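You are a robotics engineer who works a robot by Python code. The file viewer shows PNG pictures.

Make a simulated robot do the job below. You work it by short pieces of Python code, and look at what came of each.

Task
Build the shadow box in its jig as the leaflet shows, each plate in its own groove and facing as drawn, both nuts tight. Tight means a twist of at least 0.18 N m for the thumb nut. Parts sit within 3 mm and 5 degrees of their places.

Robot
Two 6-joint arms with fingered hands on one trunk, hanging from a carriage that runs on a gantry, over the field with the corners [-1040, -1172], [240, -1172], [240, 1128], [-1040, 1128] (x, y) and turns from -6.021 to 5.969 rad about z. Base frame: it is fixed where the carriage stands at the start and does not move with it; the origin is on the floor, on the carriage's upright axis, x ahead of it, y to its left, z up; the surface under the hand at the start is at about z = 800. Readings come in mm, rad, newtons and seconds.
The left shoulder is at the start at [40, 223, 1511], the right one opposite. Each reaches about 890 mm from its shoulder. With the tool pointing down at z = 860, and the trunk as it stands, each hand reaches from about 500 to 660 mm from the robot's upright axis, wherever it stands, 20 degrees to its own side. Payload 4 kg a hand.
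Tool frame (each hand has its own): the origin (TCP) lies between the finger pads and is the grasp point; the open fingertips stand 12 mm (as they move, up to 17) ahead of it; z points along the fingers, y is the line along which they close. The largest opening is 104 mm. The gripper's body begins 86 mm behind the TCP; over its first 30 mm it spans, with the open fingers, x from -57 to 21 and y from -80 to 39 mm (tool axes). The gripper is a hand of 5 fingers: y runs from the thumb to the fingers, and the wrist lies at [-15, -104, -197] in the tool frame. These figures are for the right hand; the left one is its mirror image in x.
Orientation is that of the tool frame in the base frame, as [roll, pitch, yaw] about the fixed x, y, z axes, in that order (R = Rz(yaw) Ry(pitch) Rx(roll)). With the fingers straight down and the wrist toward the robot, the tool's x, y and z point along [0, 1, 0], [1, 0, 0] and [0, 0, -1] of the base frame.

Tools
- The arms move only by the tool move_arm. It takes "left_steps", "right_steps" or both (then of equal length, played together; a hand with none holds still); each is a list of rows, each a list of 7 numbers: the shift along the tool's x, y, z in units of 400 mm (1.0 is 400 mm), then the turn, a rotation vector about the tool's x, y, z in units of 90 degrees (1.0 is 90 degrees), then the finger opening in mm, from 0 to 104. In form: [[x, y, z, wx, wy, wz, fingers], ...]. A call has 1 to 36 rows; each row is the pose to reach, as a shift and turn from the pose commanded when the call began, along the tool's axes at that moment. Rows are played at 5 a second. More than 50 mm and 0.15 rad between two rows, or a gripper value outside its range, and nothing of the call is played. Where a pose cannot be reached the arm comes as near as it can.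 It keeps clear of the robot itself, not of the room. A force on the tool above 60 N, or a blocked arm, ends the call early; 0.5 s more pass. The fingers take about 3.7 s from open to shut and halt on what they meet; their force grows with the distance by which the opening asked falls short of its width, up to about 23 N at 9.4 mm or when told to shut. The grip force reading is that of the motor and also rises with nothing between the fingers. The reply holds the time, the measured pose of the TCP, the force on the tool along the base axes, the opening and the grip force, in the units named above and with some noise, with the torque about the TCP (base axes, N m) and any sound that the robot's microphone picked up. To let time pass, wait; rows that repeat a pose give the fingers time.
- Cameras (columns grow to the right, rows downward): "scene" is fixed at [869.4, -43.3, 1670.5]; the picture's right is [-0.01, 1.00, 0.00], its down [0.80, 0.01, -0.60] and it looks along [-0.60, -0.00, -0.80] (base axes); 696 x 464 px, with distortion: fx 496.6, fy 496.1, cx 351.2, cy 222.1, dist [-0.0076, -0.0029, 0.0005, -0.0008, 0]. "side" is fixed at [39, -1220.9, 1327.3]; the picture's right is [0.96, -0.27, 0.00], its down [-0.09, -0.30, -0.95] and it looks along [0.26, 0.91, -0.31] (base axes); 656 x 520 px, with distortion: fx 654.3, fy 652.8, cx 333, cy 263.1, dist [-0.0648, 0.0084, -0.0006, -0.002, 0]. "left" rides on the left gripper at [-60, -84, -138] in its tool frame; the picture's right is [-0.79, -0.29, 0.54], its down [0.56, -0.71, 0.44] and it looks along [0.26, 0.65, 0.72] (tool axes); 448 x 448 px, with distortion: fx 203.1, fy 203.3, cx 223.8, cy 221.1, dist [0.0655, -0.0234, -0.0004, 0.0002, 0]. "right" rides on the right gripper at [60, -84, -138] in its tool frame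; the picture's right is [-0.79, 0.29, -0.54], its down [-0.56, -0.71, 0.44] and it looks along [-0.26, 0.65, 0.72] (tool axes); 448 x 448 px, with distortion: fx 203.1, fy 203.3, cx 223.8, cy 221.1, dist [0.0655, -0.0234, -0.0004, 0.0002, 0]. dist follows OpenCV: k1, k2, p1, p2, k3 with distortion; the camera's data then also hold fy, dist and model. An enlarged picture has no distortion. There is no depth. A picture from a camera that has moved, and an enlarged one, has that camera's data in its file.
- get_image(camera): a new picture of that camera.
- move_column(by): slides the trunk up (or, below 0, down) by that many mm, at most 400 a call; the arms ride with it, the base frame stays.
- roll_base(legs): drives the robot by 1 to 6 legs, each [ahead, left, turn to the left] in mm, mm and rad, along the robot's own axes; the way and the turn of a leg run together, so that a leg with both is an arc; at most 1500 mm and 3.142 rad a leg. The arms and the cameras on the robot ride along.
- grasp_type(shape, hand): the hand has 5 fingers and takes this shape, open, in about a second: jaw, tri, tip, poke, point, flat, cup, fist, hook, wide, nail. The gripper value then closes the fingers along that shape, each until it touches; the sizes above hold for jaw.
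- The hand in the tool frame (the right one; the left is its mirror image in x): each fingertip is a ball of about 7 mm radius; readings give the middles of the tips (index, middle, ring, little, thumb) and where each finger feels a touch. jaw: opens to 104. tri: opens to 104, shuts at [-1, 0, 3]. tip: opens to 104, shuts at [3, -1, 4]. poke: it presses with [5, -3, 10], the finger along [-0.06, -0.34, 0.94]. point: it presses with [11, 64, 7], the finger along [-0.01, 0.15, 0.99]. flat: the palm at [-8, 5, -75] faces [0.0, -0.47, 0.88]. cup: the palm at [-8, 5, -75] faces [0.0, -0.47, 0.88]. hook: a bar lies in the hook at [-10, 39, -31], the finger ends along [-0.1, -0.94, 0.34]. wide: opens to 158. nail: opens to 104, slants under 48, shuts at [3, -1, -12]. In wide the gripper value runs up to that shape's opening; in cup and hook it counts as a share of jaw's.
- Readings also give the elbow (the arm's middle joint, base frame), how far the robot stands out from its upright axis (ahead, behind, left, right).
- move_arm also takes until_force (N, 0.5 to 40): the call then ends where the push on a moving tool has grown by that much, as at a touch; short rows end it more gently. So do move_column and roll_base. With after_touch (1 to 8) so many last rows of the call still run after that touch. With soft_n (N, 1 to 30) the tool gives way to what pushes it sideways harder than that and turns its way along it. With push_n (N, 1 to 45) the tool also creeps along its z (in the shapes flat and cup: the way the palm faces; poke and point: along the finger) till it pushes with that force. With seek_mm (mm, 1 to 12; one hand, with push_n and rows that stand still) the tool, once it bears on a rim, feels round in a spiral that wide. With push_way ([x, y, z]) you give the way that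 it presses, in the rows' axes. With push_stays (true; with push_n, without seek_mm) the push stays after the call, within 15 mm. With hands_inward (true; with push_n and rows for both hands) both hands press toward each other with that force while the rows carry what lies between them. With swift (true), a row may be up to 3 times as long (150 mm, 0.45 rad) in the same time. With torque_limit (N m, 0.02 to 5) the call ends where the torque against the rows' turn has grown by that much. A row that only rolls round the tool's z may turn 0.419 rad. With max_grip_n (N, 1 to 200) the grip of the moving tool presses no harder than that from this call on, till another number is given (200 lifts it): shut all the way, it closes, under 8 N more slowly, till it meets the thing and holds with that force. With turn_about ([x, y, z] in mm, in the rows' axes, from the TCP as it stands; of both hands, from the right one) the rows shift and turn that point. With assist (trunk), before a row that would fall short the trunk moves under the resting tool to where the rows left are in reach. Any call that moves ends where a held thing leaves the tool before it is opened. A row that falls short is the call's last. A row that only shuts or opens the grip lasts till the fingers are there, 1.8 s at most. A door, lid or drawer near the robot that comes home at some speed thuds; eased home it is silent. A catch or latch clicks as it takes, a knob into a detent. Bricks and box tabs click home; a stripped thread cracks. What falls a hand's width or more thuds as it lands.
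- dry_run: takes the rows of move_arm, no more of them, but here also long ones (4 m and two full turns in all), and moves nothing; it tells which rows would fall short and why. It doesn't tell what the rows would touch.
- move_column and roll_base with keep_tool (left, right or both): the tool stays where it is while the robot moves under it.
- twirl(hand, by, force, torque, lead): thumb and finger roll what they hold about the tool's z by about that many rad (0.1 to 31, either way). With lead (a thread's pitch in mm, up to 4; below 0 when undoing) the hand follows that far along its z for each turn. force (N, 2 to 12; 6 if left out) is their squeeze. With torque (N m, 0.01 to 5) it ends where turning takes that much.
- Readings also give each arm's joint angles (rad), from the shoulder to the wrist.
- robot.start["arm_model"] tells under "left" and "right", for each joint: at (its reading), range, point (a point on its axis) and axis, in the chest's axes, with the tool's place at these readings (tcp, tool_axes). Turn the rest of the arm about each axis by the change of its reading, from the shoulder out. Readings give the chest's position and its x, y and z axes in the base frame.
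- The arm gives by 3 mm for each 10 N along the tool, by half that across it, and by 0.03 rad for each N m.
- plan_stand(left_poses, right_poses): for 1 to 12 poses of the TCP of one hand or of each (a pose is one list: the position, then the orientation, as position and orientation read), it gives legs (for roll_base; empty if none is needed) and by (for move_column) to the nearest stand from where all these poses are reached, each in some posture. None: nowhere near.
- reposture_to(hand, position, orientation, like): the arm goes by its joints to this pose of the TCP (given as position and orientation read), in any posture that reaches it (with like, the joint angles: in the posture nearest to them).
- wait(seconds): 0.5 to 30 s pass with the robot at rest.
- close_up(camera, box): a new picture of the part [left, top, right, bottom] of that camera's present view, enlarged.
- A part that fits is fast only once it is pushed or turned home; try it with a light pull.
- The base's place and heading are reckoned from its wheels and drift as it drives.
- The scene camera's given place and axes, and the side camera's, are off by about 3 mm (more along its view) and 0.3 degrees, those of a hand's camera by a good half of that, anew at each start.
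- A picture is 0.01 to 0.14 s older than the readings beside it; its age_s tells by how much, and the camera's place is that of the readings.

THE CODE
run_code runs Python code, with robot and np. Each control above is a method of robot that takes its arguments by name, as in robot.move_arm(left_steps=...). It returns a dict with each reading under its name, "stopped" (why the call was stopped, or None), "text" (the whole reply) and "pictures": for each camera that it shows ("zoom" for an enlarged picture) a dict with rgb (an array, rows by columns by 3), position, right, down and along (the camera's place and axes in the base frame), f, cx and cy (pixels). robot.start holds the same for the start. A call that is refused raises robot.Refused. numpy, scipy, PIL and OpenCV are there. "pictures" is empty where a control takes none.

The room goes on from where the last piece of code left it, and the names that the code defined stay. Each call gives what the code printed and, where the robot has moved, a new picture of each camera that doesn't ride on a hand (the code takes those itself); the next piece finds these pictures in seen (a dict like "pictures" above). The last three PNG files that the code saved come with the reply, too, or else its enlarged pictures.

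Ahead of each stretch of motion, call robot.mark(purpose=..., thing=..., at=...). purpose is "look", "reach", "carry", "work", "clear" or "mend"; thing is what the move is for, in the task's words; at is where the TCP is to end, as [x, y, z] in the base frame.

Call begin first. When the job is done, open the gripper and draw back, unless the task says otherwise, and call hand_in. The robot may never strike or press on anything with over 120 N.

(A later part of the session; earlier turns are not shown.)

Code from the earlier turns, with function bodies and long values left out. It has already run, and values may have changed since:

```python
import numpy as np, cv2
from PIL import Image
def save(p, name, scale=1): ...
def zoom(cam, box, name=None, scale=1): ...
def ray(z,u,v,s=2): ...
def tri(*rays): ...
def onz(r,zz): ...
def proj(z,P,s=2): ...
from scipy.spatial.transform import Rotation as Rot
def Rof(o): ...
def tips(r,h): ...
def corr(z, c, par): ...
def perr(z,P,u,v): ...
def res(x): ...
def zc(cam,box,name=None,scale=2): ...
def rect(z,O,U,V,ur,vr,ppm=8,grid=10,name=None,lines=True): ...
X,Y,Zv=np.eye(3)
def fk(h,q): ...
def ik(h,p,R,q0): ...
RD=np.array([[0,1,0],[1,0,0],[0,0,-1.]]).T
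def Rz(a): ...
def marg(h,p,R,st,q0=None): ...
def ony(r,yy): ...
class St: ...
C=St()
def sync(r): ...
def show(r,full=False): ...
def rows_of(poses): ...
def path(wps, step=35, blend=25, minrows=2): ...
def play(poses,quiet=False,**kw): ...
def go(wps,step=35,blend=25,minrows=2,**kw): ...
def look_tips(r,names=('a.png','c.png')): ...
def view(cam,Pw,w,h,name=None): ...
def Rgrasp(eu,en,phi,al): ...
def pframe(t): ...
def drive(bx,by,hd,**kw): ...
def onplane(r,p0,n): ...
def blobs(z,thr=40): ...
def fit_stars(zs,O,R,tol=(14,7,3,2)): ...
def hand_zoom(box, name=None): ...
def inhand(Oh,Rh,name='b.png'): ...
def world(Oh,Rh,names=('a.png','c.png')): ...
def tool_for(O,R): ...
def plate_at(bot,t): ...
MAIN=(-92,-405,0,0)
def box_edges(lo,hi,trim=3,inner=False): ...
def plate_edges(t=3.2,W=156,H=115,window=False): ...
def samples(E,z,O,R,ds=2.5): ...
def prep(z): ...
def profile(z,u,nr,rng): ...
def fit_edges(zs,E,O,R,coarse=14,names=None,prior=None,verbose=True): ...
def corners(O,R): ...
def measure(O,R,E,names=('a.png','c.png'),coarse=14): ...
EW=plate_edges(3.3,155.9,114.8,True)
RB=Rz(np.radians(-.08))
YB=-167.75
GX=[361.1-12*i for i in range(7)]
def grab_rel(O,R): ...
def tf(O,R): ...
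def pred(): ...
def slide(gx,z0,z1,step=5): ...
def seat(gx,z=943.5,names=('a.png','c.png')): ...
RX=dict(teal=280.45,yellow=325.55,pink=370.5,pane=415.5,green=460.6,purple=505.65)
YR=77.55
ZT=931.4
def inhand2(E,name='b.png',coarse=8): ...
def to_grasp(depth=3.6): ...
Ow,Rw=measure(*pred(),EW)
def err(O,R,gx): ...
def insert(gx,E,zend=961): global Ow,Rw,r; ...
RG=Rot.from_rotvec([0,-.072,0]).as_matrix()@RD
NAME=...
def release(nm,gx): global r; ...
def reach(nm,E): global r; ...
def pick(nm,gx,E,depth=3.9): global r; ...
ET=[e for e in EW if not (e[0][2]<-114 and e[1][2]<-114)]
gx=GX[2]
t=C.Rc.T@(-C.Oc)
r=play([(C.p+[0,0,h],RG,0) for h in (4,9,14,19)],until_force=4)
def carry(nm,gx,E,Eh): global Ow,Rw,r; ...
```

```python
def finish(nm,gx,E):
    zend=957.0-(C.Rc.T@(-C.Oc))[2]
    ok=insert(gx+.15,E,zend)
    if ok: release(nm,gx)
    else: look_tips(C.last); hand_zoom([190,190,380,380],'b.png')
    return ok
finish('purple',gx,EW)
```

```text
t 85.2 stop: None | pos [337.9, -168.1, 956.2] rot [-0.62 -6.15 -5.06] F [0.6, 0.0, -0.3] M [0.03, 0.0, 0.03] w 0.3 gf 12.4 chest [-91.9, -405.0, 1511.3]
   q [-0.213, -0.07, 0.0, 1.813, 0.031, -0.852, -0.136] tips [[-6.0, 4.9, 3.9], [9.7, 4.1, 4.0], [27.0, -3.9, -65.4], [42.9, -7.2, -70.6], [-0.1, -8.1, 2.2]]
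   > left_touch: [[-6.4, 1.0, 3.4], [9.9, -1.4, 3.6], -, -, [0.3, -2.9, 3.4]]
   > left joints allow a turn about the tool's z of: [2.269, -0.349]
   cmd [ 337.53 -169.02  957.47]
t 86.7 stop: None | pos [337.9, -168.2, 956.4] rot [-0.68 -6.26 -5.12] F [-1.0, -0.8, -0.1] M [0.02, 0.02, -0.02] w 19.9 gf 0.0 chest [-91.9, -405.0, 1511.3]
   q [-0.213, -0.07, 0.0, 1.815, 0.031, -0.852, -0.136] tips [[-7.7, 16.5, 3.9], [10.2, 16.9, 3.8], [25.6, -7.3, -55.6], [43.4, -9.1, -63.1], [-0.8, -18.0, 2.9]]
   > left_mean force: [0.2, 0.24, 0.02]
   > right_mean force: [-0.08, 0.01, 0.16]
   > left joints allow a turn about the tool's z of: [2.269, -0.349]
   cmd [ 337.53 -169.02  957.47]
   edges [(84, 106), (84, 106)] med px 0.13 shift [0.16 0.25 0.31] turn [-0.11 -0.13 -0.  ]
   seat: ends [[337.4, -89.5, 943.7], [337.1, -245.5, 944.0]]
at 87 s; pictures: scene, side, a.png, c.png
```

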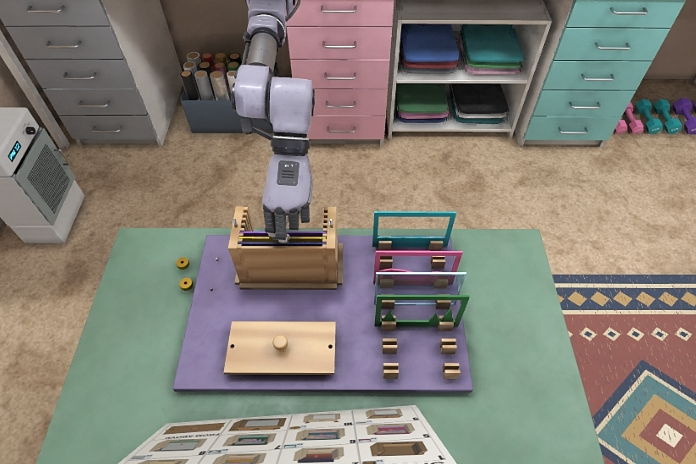

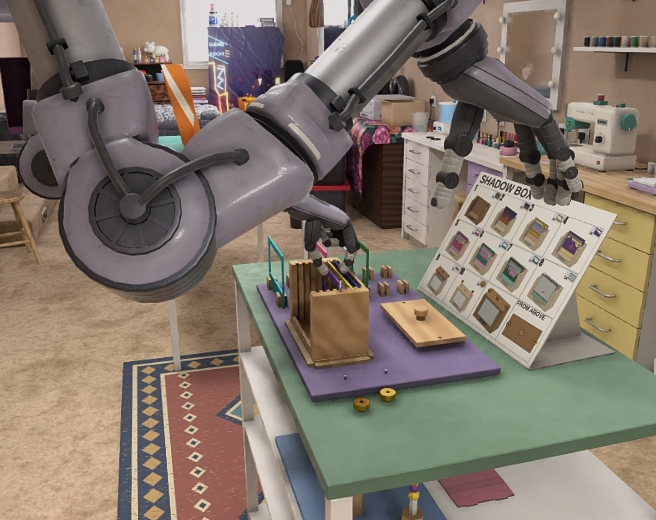

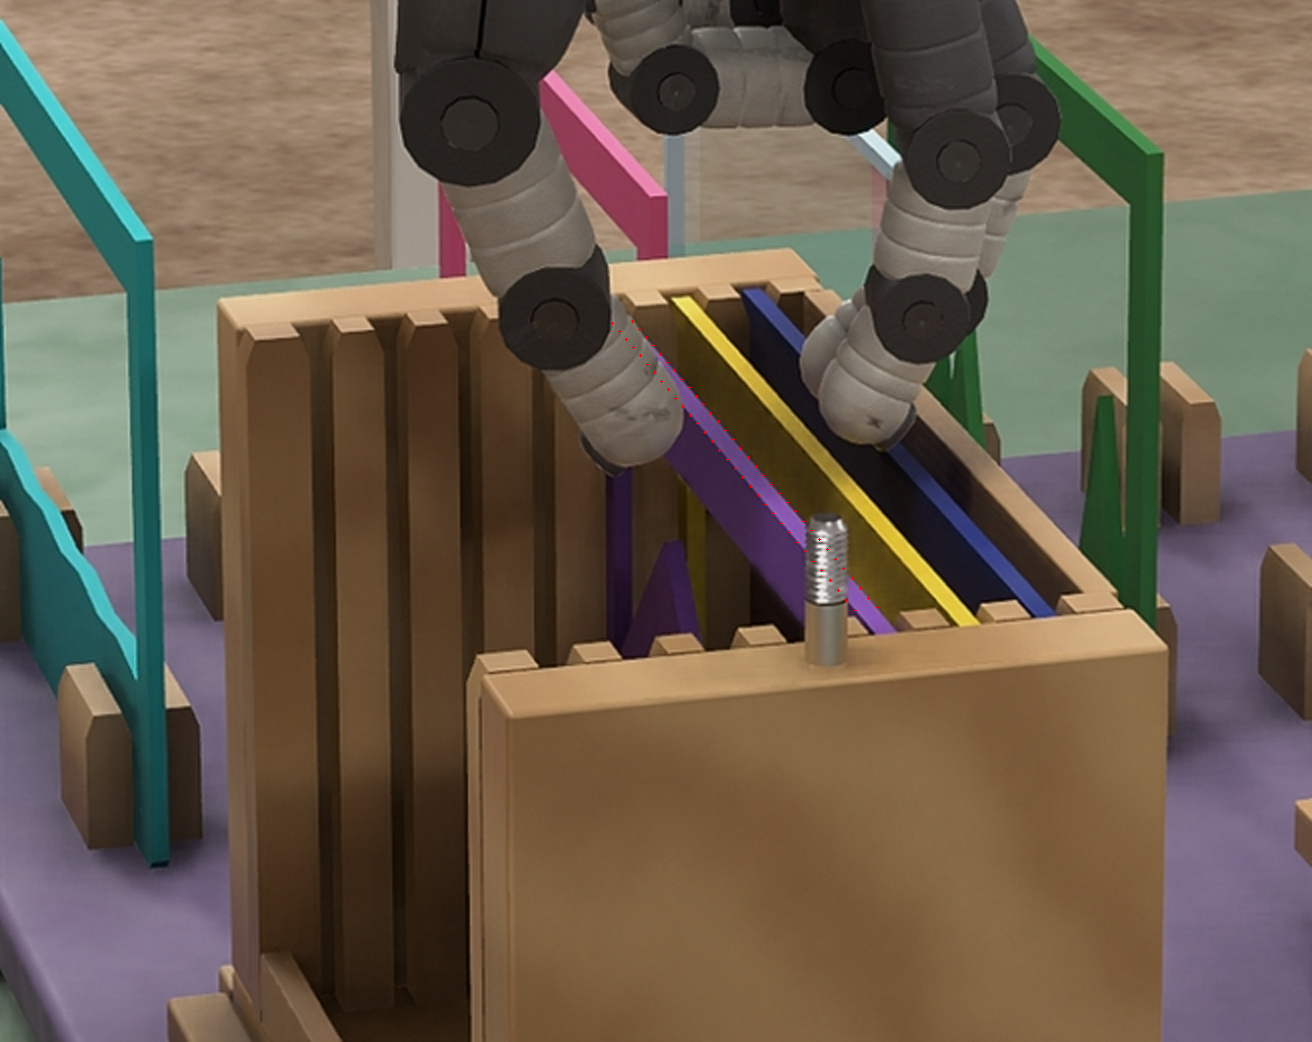

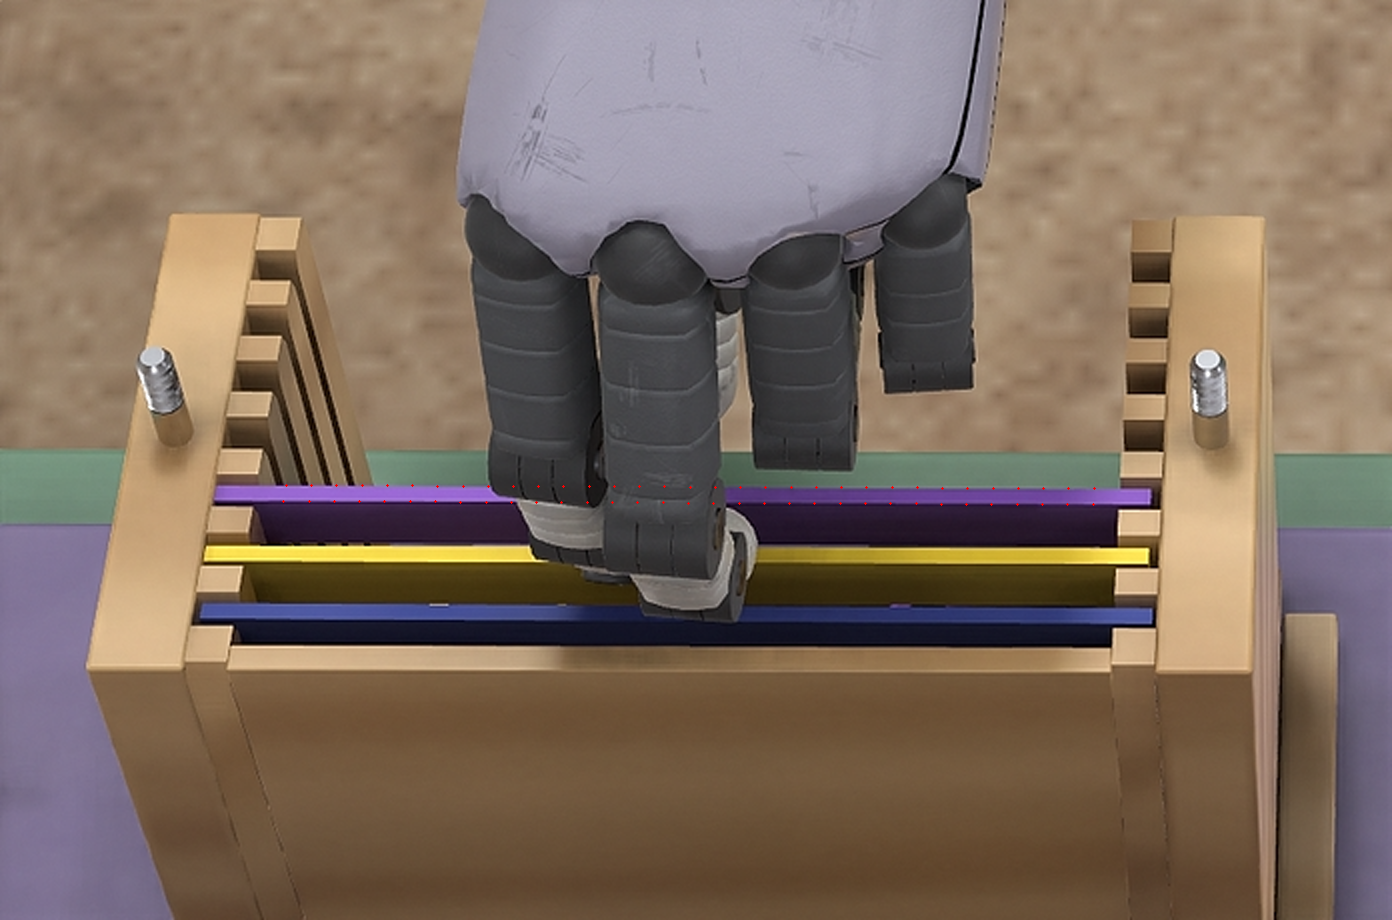

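```python
RG=Rot.from_rotvec([0,-.08,0]).as_matrix()@RD
def pick(nm,gx,E,depth=4.2,lo=3.0,hi=6.2):
    global r
    t=C.Rc.T@(-C.Oc); assert np.abs(t-[1.2,0,14.6]).max()<3,t
    assert np.abs(np.degrees(Rot.from_matrix(RG@C.Rc).as_rotvec())).max()<1.2
    d=np.array([1.3,0,-depth])-t; g=C.p+d
    r=play(path([(g,RG,20)],step=12)+[(g,RG,0)]*3,max_grip_n=12); C.Oc=C.Oc-RG.T@d
    inhand2(E,'a.png',5)
    t=C.Rc.T@(-C.Oc); assert lo<-t[2]<hi,t
    robot.mark(purpose='carry',thing=NAME[nm],at=[gx+1.2,YB,957.5])
    r=play([(C.p+[0,0,h],RG,0) for h in (2,5,10,15,20,25,30,34)],until_force=4); inhand2(E,'b.png',14)
gx=GX[3]
reach('pink',ET)
pick('pink',gx,ET)
```

```text
t 89.3 stop: None | pos [371.0, 77.3, 947.5] rot [ 0.12 -4.45  0.18] F [-0.4, 0.2, 0.4] M [-0.02, -0.03, 0.0] w 20.1 gf 0.1 chest [-91.9, -405.0, 1511.3]
   q [-0.077, 0.548, 0.0, 1.464, 0.606, -0.679, -0.08] tips [[-7.7, 16.5, 3.9], [10.2, 16.9, 3.8], [25.6, -7.3, -55.6], [42.5, -9.6, -61.6], [-0.8, -18.0, 2.9]]
   > left joints allow a turn about the tool's z of: [1.571, -2.793]
   cmd [371.7   77.55 946.  ]
   edges [(189, 269)] med px 0.08 shift [-0.02 -1.16  0.47] turn [ 0.07 -0.03  0.09]
   TCP in plate [ 2.3   0.01 15.16] rot [-0.02  0.07 -0.09]
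t 92.1 stop: None | pos [370.3, 77.3, 928.0] rot [ 0.17 -4.45  0.06] F [0.8, -0.3, 0.7] M [0.04, 0.0, -0.02] w 0.2 gf 11.9 chest [-91.9, -405.0, 1511.3]
   q [-0.056, 0.518, 0.0, 1.393, 0.621, -0.641, -0.138] tips [[-6.0, 4.6, 4.0], [9.5, 5.7, 4.3], [27.0, -6.6, -62.5], [42.1, -9.0, -66.5], [0.5, -7.1, 2.6]]
   > left_mean force: [-0.13, -0.05, -0.18]
   > left_touch: [[-5.9, 0.6, 4.0], [9.7, 0.3, 4.7], -, -, [0.0, -3.6, 3.6]]
   > right_mean force: [-0.16, 0.15, 0.08]
   > left joints allow a turn about the tool's z of: [1.396, -2.618]
   cmd [370.7   77.54 926.64]
   edges [(176, 225)] med px 0.09 shift [ 0.11 -0.5  -1.17] turn [-0.33 -0.02 -0.57]
   TCP in plate [ 1.89 -0.11 -5.34] rot [-0.09 -0.26  0.47]
t 94.1 stop: None | pos [370.1, 78.0, 960.5] rot [ 0.18 -4.45  0.18] F [0.3, 0.2, 0.0] M [-0.02, 0.01, 0.0] w 0.2 gf 12.0 chest [-91.9, -405.0, 1511.3]
   q [-0.099, 0.572, 0.0, 1.517, 0.597, -0.702, -0.037] tips [[-5.7, 6.3, 4.3], [10.3, 3.6, 4.0], [27.7, -5.3, -66.0], [42.4, -7.2, -70.0], [0.5, -7.1, 2.6]]
   > left_touch: [[-6.0, 0.6, 4.7], [9.4, -0.4, 2.8], -, -, [-0.4, -3.5, 3.6]]
   > left joints allow a turn about the tool's z of: [1.745, -2.967]
   cmd [370.7   77.54 960.64]
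   edges [(166, 226)] med px 0.1 shift [-0.38  0.23  0.21] turn [ 1.03  1.23 -4.1 ]
   TCP in plate [ 1.75  0.06 -5.12] rot [0.82 0.77 4.65]
at 94 s; pictures: scene, side, a.png, b.png
```

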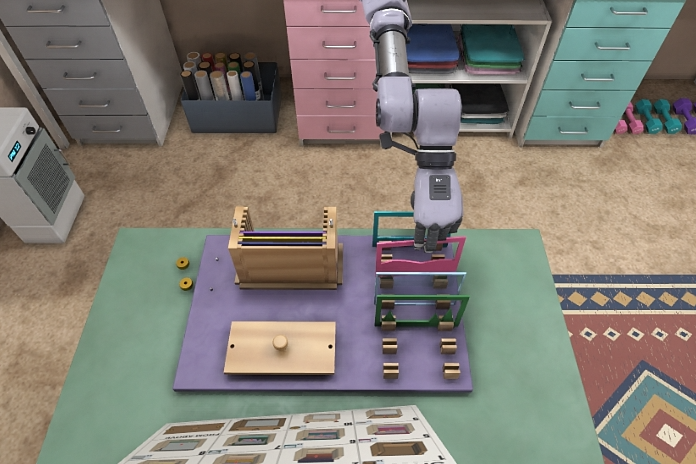

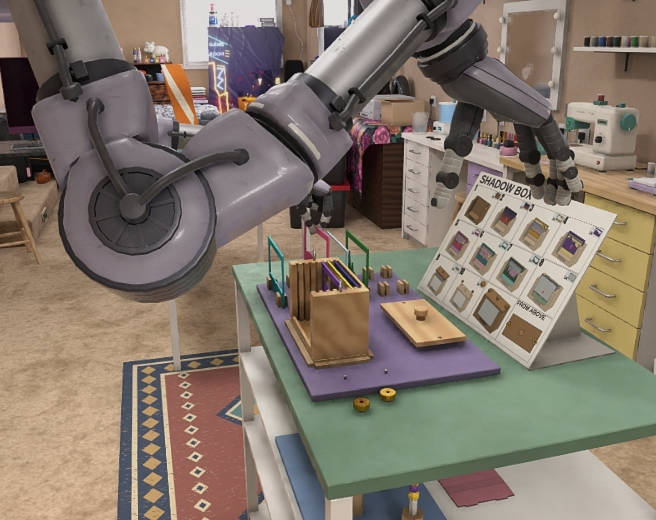

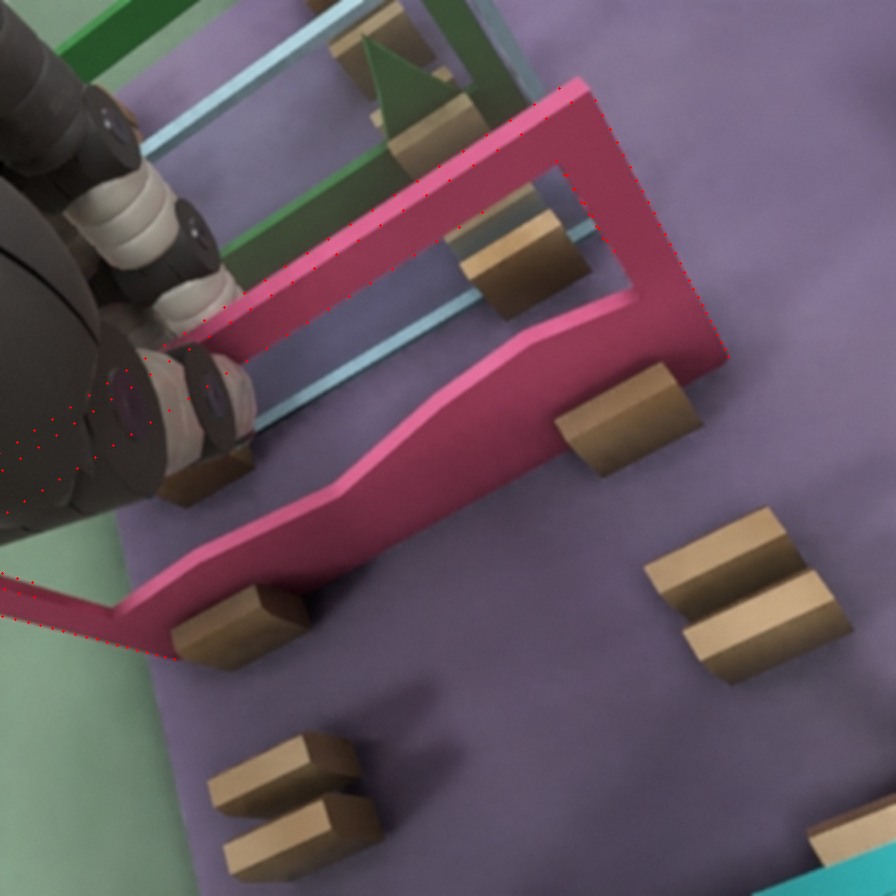

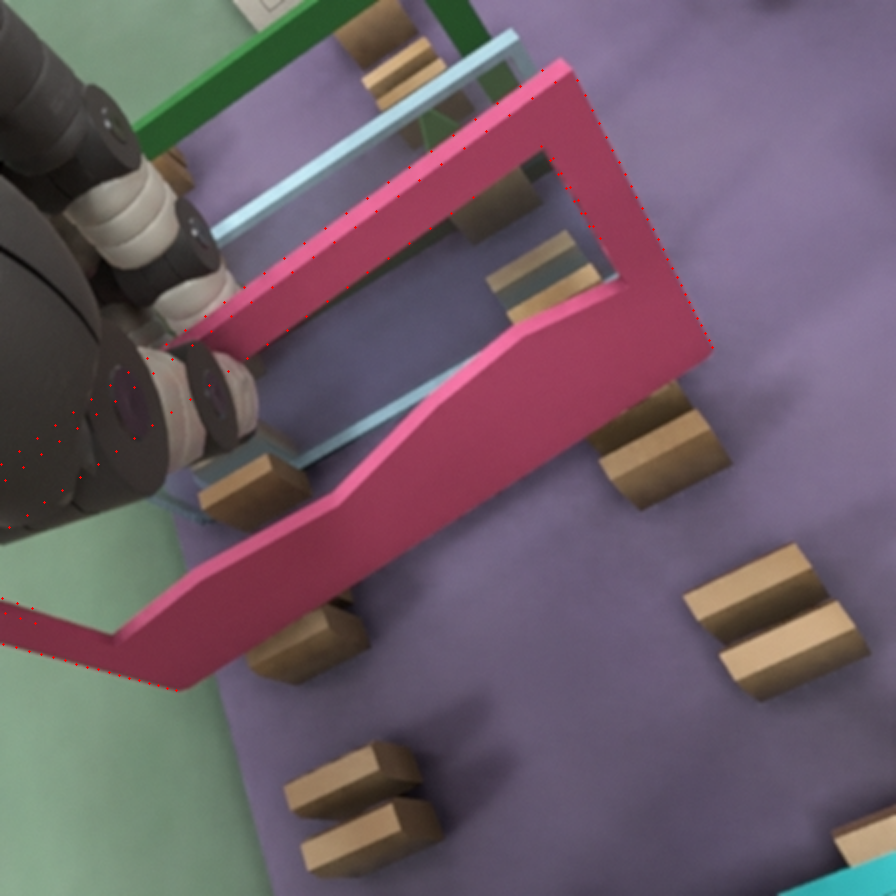

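```python
def carry(nm,gx,E,Eh,zend=1070,dry=False):
    global r,Ow,Rw
    C.Oh,C.Rh=C.Oc.copy(),C.Rc.copy(); x=RX[nm]
    C.p=np.array(r['left_position'],float)*.5+C.p*.5
    w=[(*tf([x,62,1015],RB),0),(*tf([x,34,1078],RB),0),(*tf([x+(gx-x)*.25,0,1096],RB),0),(*tf([gx,YB,1096],RB),0),(*tf([gx,YB,zend],RB),0)]
    ps=path(w,24,14); q=np.array(r['left_joint angles']); mm=[]
    for p,R,g in ps: m,q=marg('left',p,R,MAIN,q); mm.append((m,q[1]))
    print('   joint margin',np.min(mm,0)[0].round(2),'shoulder',np.max(mm,0)[1].round(2)); assert np.min(mm,0)[0]>.03 and np.max(mm,0)[1]<1.2
    if dry: return
    r=play(ps)
    Ow,Rw=measure(*pred(),E,coarse=18); inhand2(Eh,'b.png',8)
carry('pink',gx,EW,ET,1074)
```

```text
joint margin 0.29 shoulder 0.73
t 97.9 stop: None | pos [326.2, -168.4, 1067.8] rot [-1.13 -5.44 -4.52] F [0.1, -0.4, -0.6] M [0.03, -0.02, 0.01] w 0.2 gf 11.7 chest [-91.9, -404.9, 1511.3]
   q [-0.195, -0.105, 0.0, 2.169, 0.002, -1.239, -0.131] tips [[-5.7, 6.3, 4.3], [10.3, 3.6, 4.0], [27.7, -5.3, -66.0], [42.4, -7.2, -70.0], [0.5, -7.1, 2.6]]
   > left_touch: [[-5.9, 1.2, 3.9], [9.3, 0.2, 3.7], -, -, [0.0, -2.6, 3.3]]
   > left joints allow a turn about the tool's z of: [1.745, -0.175]
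   cmd [ 326.85 -167.69 1068.88]
   edges [(293, 386), (349, 386)] med px 0.29 shift [1.52 0.03 0.59] turn [-0.09  0.1   0.75]
   top [ 326.62 -167.72 1074.59] rot [-0.09  0.1   0.67] corners [[325.7, -89.7, 1074.5], [327.5, -245.7, 1074.7], [325.5, -89.9, 959.5], [327.3, -245.9, 959.7]]
   edges [(167, 225)] med px 0.13 shift [-0.1  -0.02 -0.17] turn [ 0.12  0.33 -0.68]
   TCP in plate [ 1.81  0.11 -5.28] rot [1.09 0.88 5.36]
at 98 s; pictures: scene, side, a.png, c.png, b.png
```

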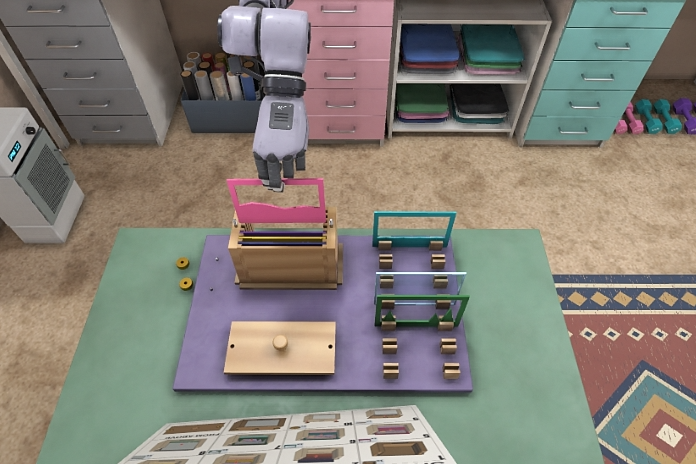

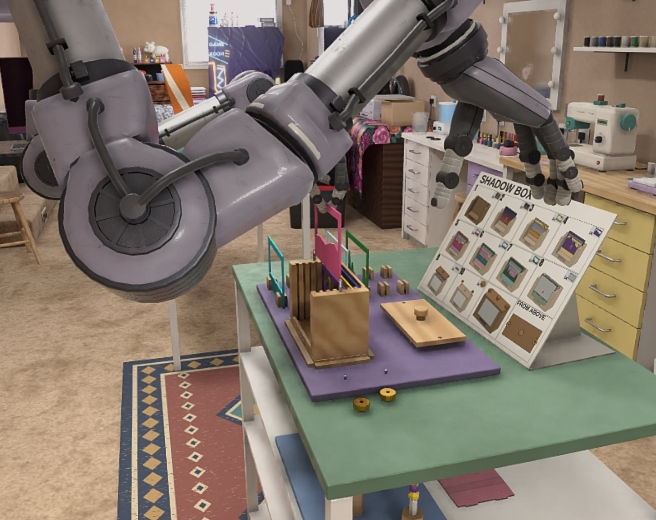

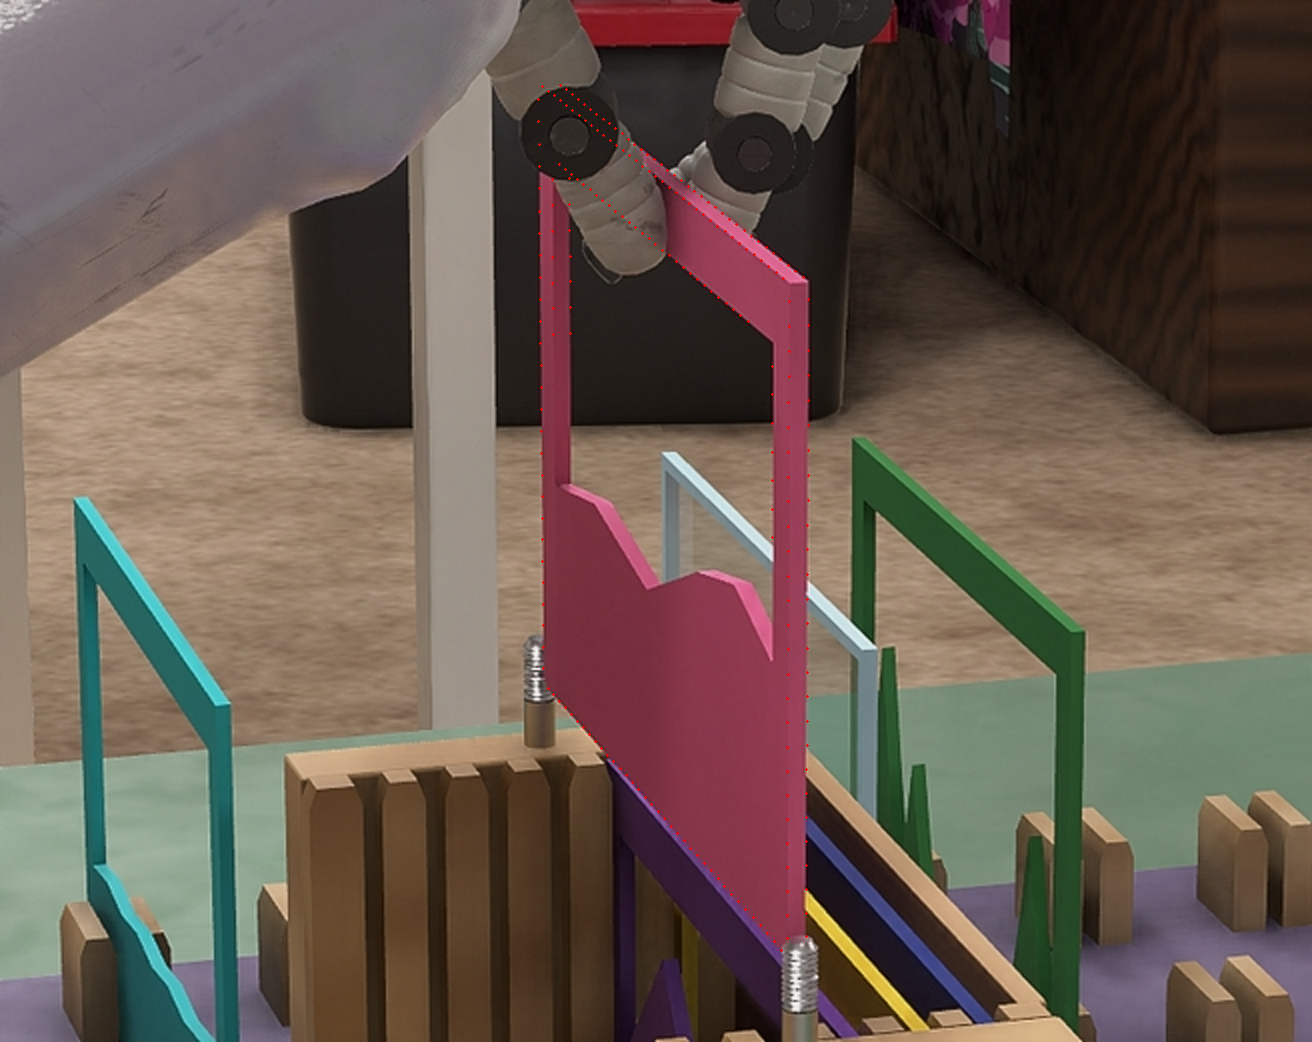

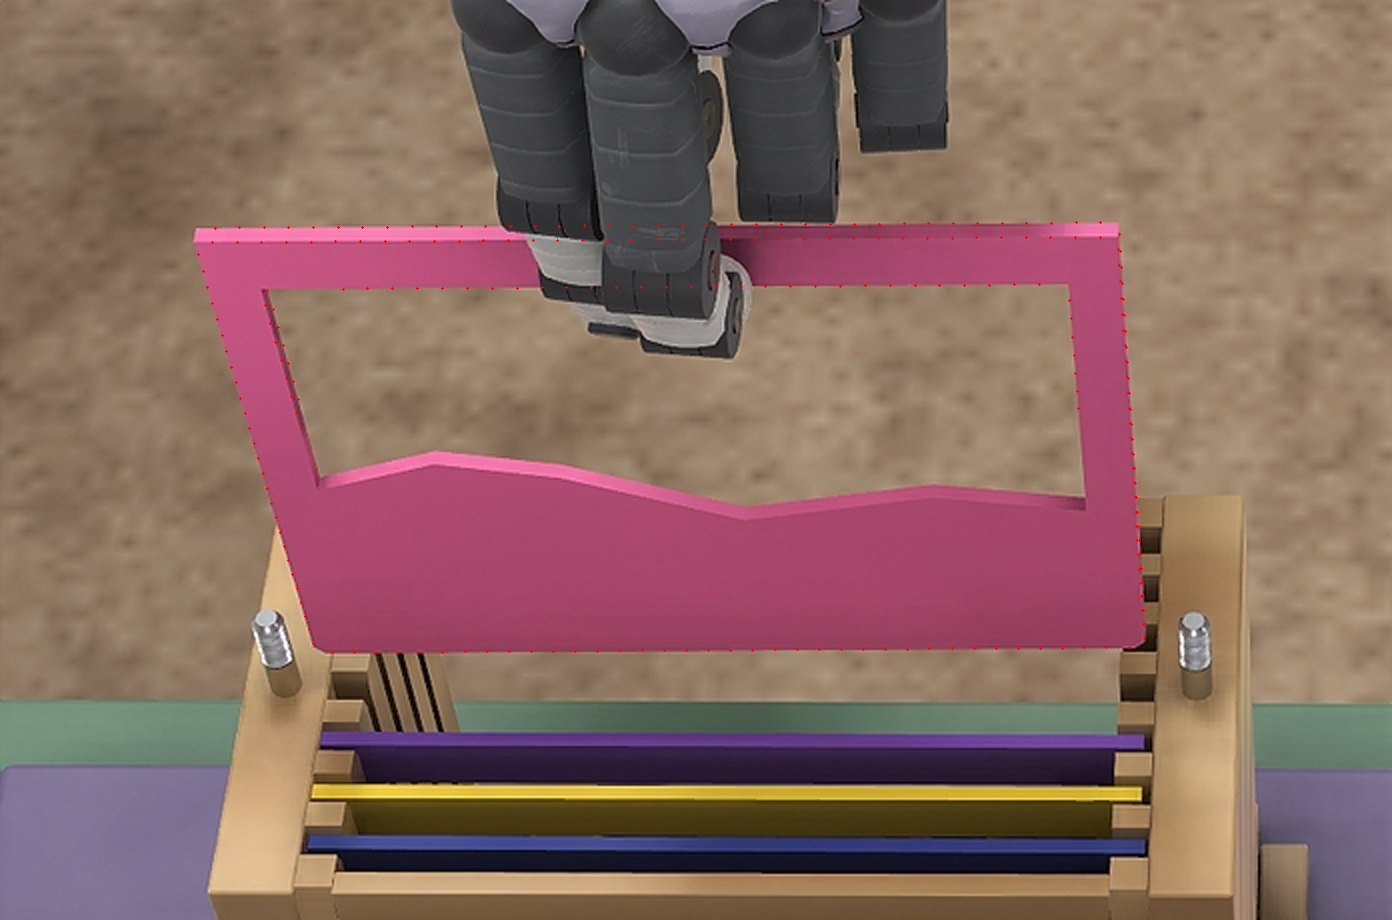

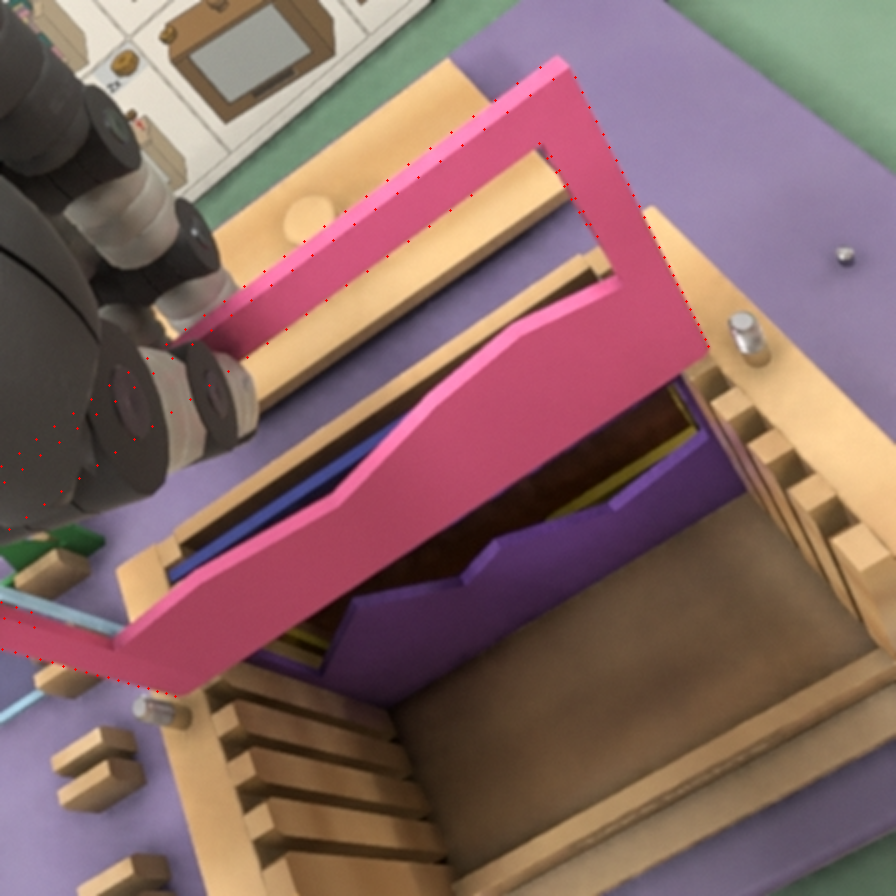

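```python
finish('pink',gx,EW)
z=zc('scene',[365,205,470,268]); a=rect(z,[282.1,0,0],Y,Zv,(160,-5),(936,810),6,grid=20,lines=False)
src=np.float32([[468,135],[765,383],[342,407]]); 
zl=zoom('side',[465,238,515,278]); im=cv2.resize(np.asarray(zl['rgb']).astype(np.uint8),None,fx=2,fy=2,interpolation=cv2.INTER_CUBIC)
dst=np.float32([[(160-155.5)*6,(936-931.4)*6],[(160+.5)*6,(936-931.4)*6],[(160-146.5)*6,(936-849)*6]])
b=cv2.warpAffine(im,cv2.getAffineTransform(src,dst),(a.shape[1],a.shape[0]))
Image.fromarray(np.vstack([a[300:],b[300:]])).save('b.png')
```

```text
t 99.2 stop: None | pos [326.0, -168.1, 1055.7] rot [-1.15 -5.32 -4.98] F [-1.1, 0.1, -0.5] M [-0.01, 0.0, 0.0] w 0.2 gf 12.1 chest [-91.9, -405.0, 1511.3]
   q [-0.209, -0.096, 0.0, 2.142, 0.016, -1.199, -0.136] tips [[-5.7, 6.3, 4.3], [10.1, 5.8, 4.1], [27.7, -5.3, -66.0], [42.4, -7.2, -70.0], [0.5, -7.1, 2.6]]
   > left_touch: [[-6.2, 1.1, 2.8], [10.0, 1.1, 4.3], -, -, [-0.2, -3.3, 2.8]]
   > left joints allow a turn about the tool's z of: [1.745, -0.175]
   cmd [ 325.49 -167.72 1056.29]
   edges [(299, 386), (339, 386)] med px 0.27 shift [0.29 0.04 0.24] turn [-1.05  0.18 -0.22]
   top [ 325.54 -167.71 1062.24] rot [-1.05  0.18 -0.3 ] corners [[325.9, -89.7, 1060.8], [325.1, -245.7, 1063.7], [325.6, -91.8, 945.8], [324.8, -247.8, 948.7]]
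t 100.0 stop: None | pos [325.3, -167.8, 1057.2] rot [ 0.09 -5.49 -5.33] F [-1.0, -0.1, 0.2] M [-0.03, 0.01, 0.02] w 0.2 gf 11.8 chest [-91.9, -405.0, 1511.3]
   q [-0.213, -0.113, 0.0, 2.142, -0.01, -1.19, -0.161] tips [[-5.7, 6.3, 4.3], [10.1, 5.8, 4.1], [27.7, -5.3, -66.0], [42.4, -7.2, -70.0], [0.5, -7.1, 2.6]]
   > left_touch: [[-6.2, 1.6, 2.7], [10.0, -0.1, 4.5], -, -, [-0.2, -1.9, 4.0]]
   > left joints allow a turn about the tool's z of: [1.745, -0.175]
   cmd [ 325.22 -167.66 1056.05]
   edges [(300, 386), (343, 386)] med px 0.29 shift [-0.12  0.02 -0.09] turn [-0.85  0.06 -0.46]
   top [ 325.13 -167.73 1061.91] rot [-0.85  0.06 -0.54] corners [[325.9, -89.7, 1060.8], [324.4, -245.7, 1063.1], [325.7, -91.4, 945.8], [324.3, -247.4, 948.1]]
t 100.9 stop: None | pos [325.5, -167.7, 1057.2] rot [ 0.75 -5.46 -4.67] F [-0.4, 0.3, 0.4] M [0.02, -0.01, 0.0] w 0.2 gf 11.9 chest [-91.9, -405.0, 1511.3]
   q [-0.211, -0.133, 0.0, 2.136, -0.042, -1.185, -0.162] tips [[-5.7, 6.3, 4.3], [9.6, 4.0, 4.7], [27.7, -5.3, -66.0], [42.4, -7.2, -70.0], [0.5, -7.1, 2.6]]
   > left_touch: [[-6.0, 1.0, 3.0], [10.4, 0.3, 3.8], -, -, [0.4, -3.6, 4.2]]
   > left joints allow a turn about the tool's z of: [1.745, 0.0]
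   cmd [ 325.35 -167.59 1056.14]
   edges [(296, 386), (340, 386)] med px 0.27 shift [-0.2  -0.34  0.08] turn [ 1.58 -0.51  1.09]
   top [ 325.05 -168.09 1062.08] rot [ 1.58 -0.5   1.01] corners [[323.7, -90.1, 1064.2], [326.4, -246.0, 1059.9], [324.7, -86.9, 949.3], [327.4, -242.9, 945.0]]
NOT ALIGNED
at 101 s; pictures: scene, side, a.png, c.png, b.png
```

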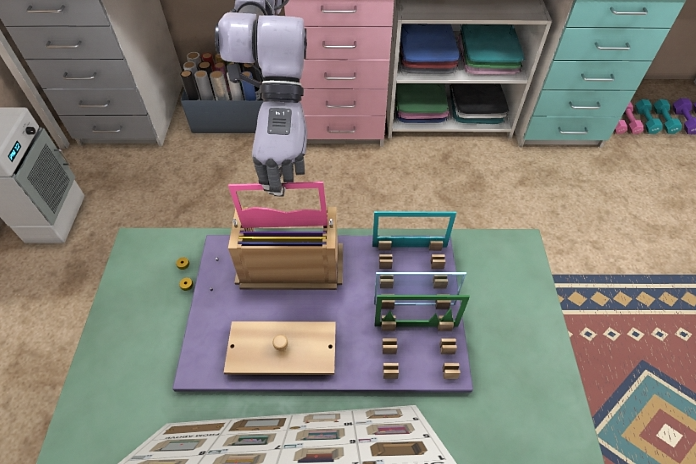

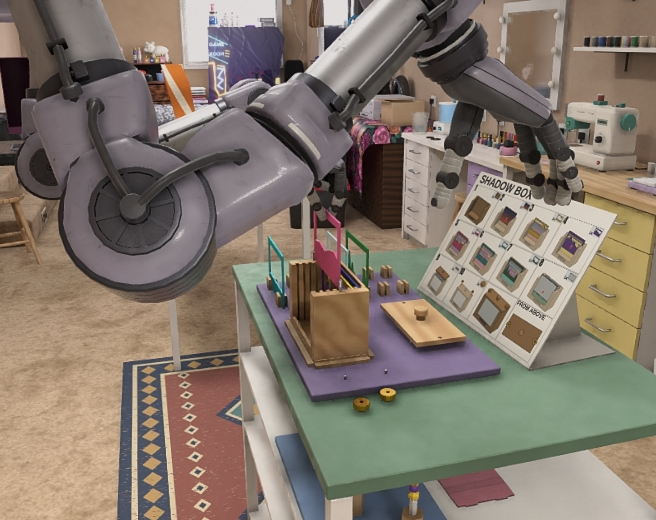

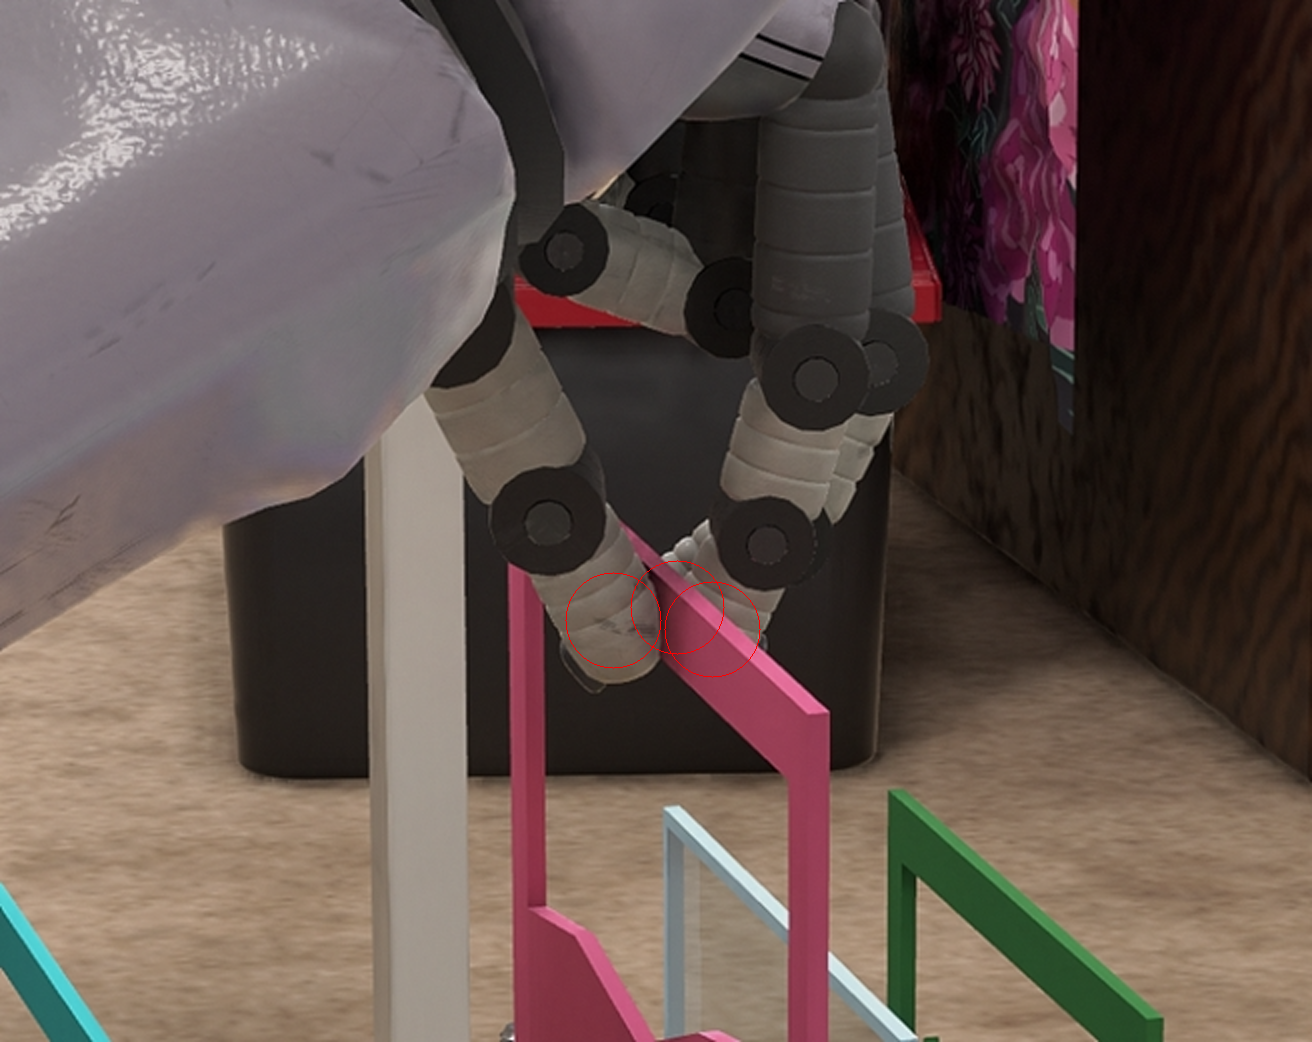

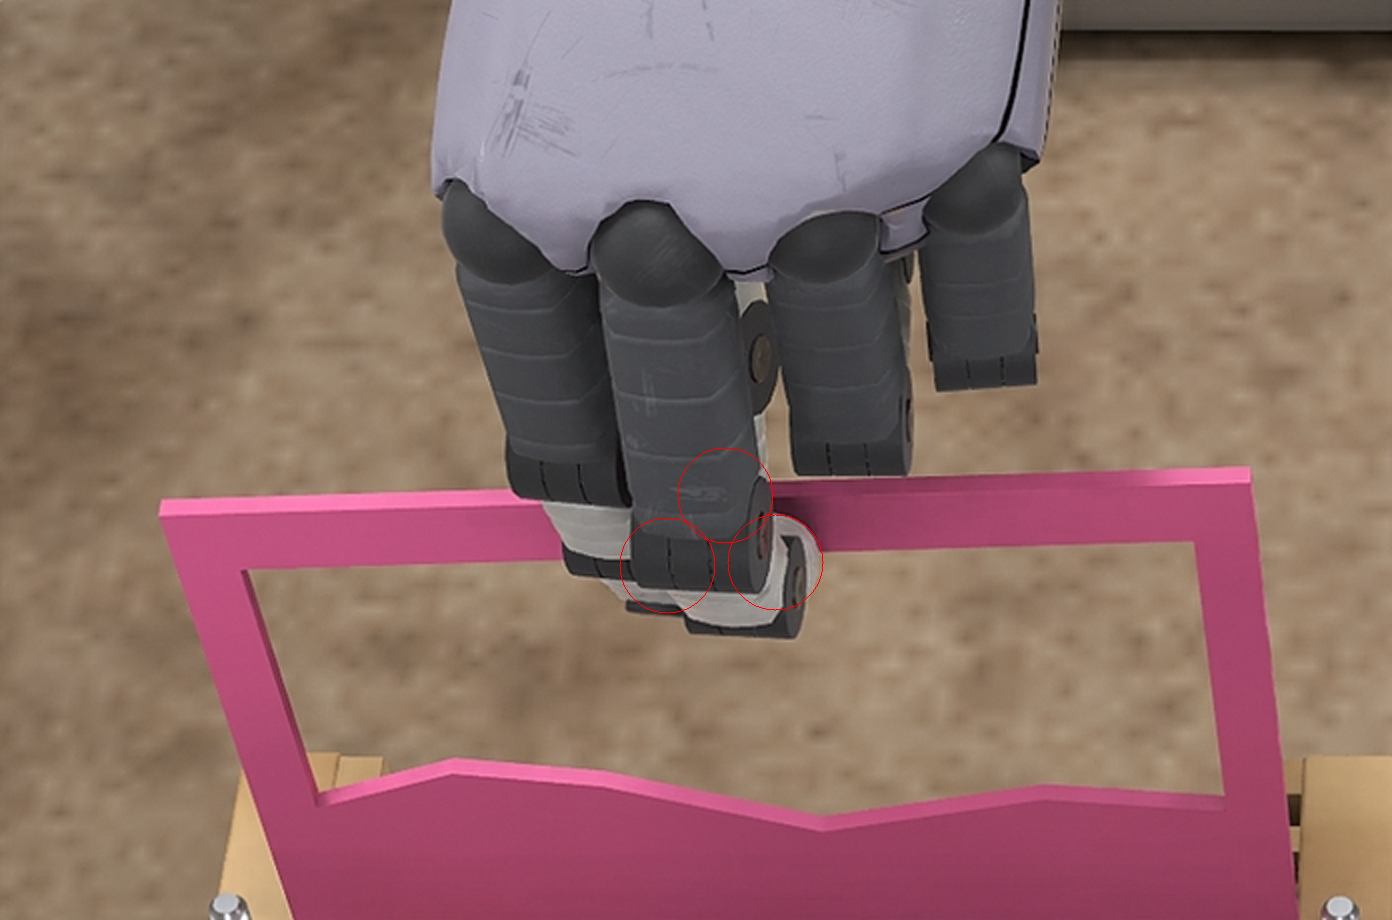

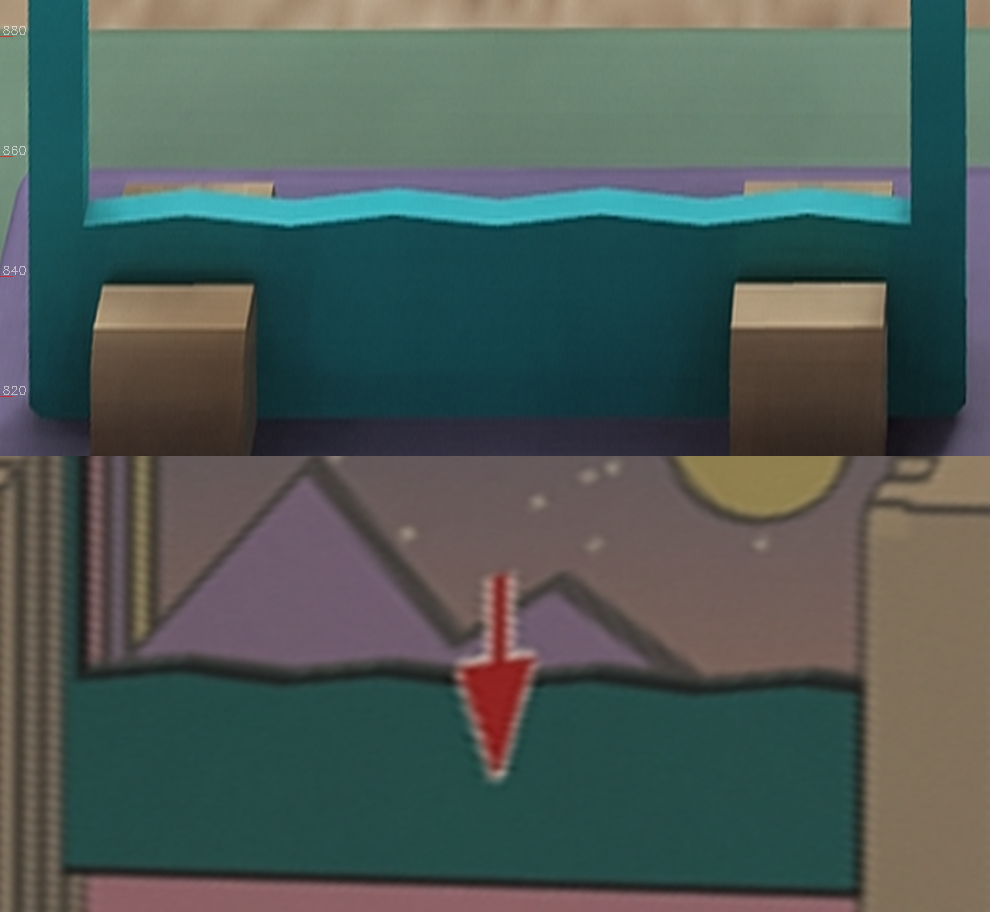

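```python
for k in range(4):
    inhand2(ET,'b.png',10)
    r=robot.wait(seconds=.5); print(r['clock'],r['left_fingertips'][:2],r['left_grip_force'],r['left_width'])
Ow,Rw=measure(Ow,Rw,EW,coarse=12)
```

```text
edges [(168, 226)] med px 0.13 shift [0.   0.2  0.29] turn [-0.24 -0.23 -0.48]
   TCP in plate [ 1.57  0.15 -5.02] rot [0.81 0.66 5.83]
101.4 [[-5.7, 6.3, 4.3], [9.6, 4.0, 4.7]] 11.9 0.2
   edges [(169, 226)] med px 0.13 shift [ 0.02 -0.01 -0.05] turn [0.02 0.05 0.03]
   TCP in plate [ 1.58  0.12 -5.06] rot [0.87 0.68 5.8 ]
101.9 [[-5.7, 6.3, 4.3], [9.6, 4.0, 4.7]] 12.0 0.2
   edges [(167, 226)] med px 0.13 shift [-0.02  0.03  0.05] turn [-0.    0.01 -0.02]
   TCP in plate [ 1.55  0.14 -5.01] rot [0.88 0.68 5.82]
102.4 [[-5.7, 6.3, 4.3], [9.6, 4.0, 4.7]] 12.0 0.2
   edges [(168, 226)] med px 0.14 shift [-0.01  0.02  0.04] turn [ 0.01  0.01 -0.01]
   TCP in plate [ 1.53  0.15 -4.98] rot [0.89 0.69 5.83]
102.9 [[-5.7, 6.3, 4.3], [9.6, 4.0, 4.7]] 12.4 0.2
   edges [(288, 386), (337, 386)] med px 0.29 shift [-0.13  0.17 -0.09] turn [ 0.04  0.02 -0.05]
   top [ 324.92 -167.92 1061.99] rot [ 1.62 -0.49  0.96] corners [[323.6, -90.0, 1064.2], [326.2, -245.9, 1059.8], [324.6, -86.7, 949.2], [327.2, -242.6, 944.8]]
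at 103 s; pictures: scene, side, b.png, a.png, c.png
```

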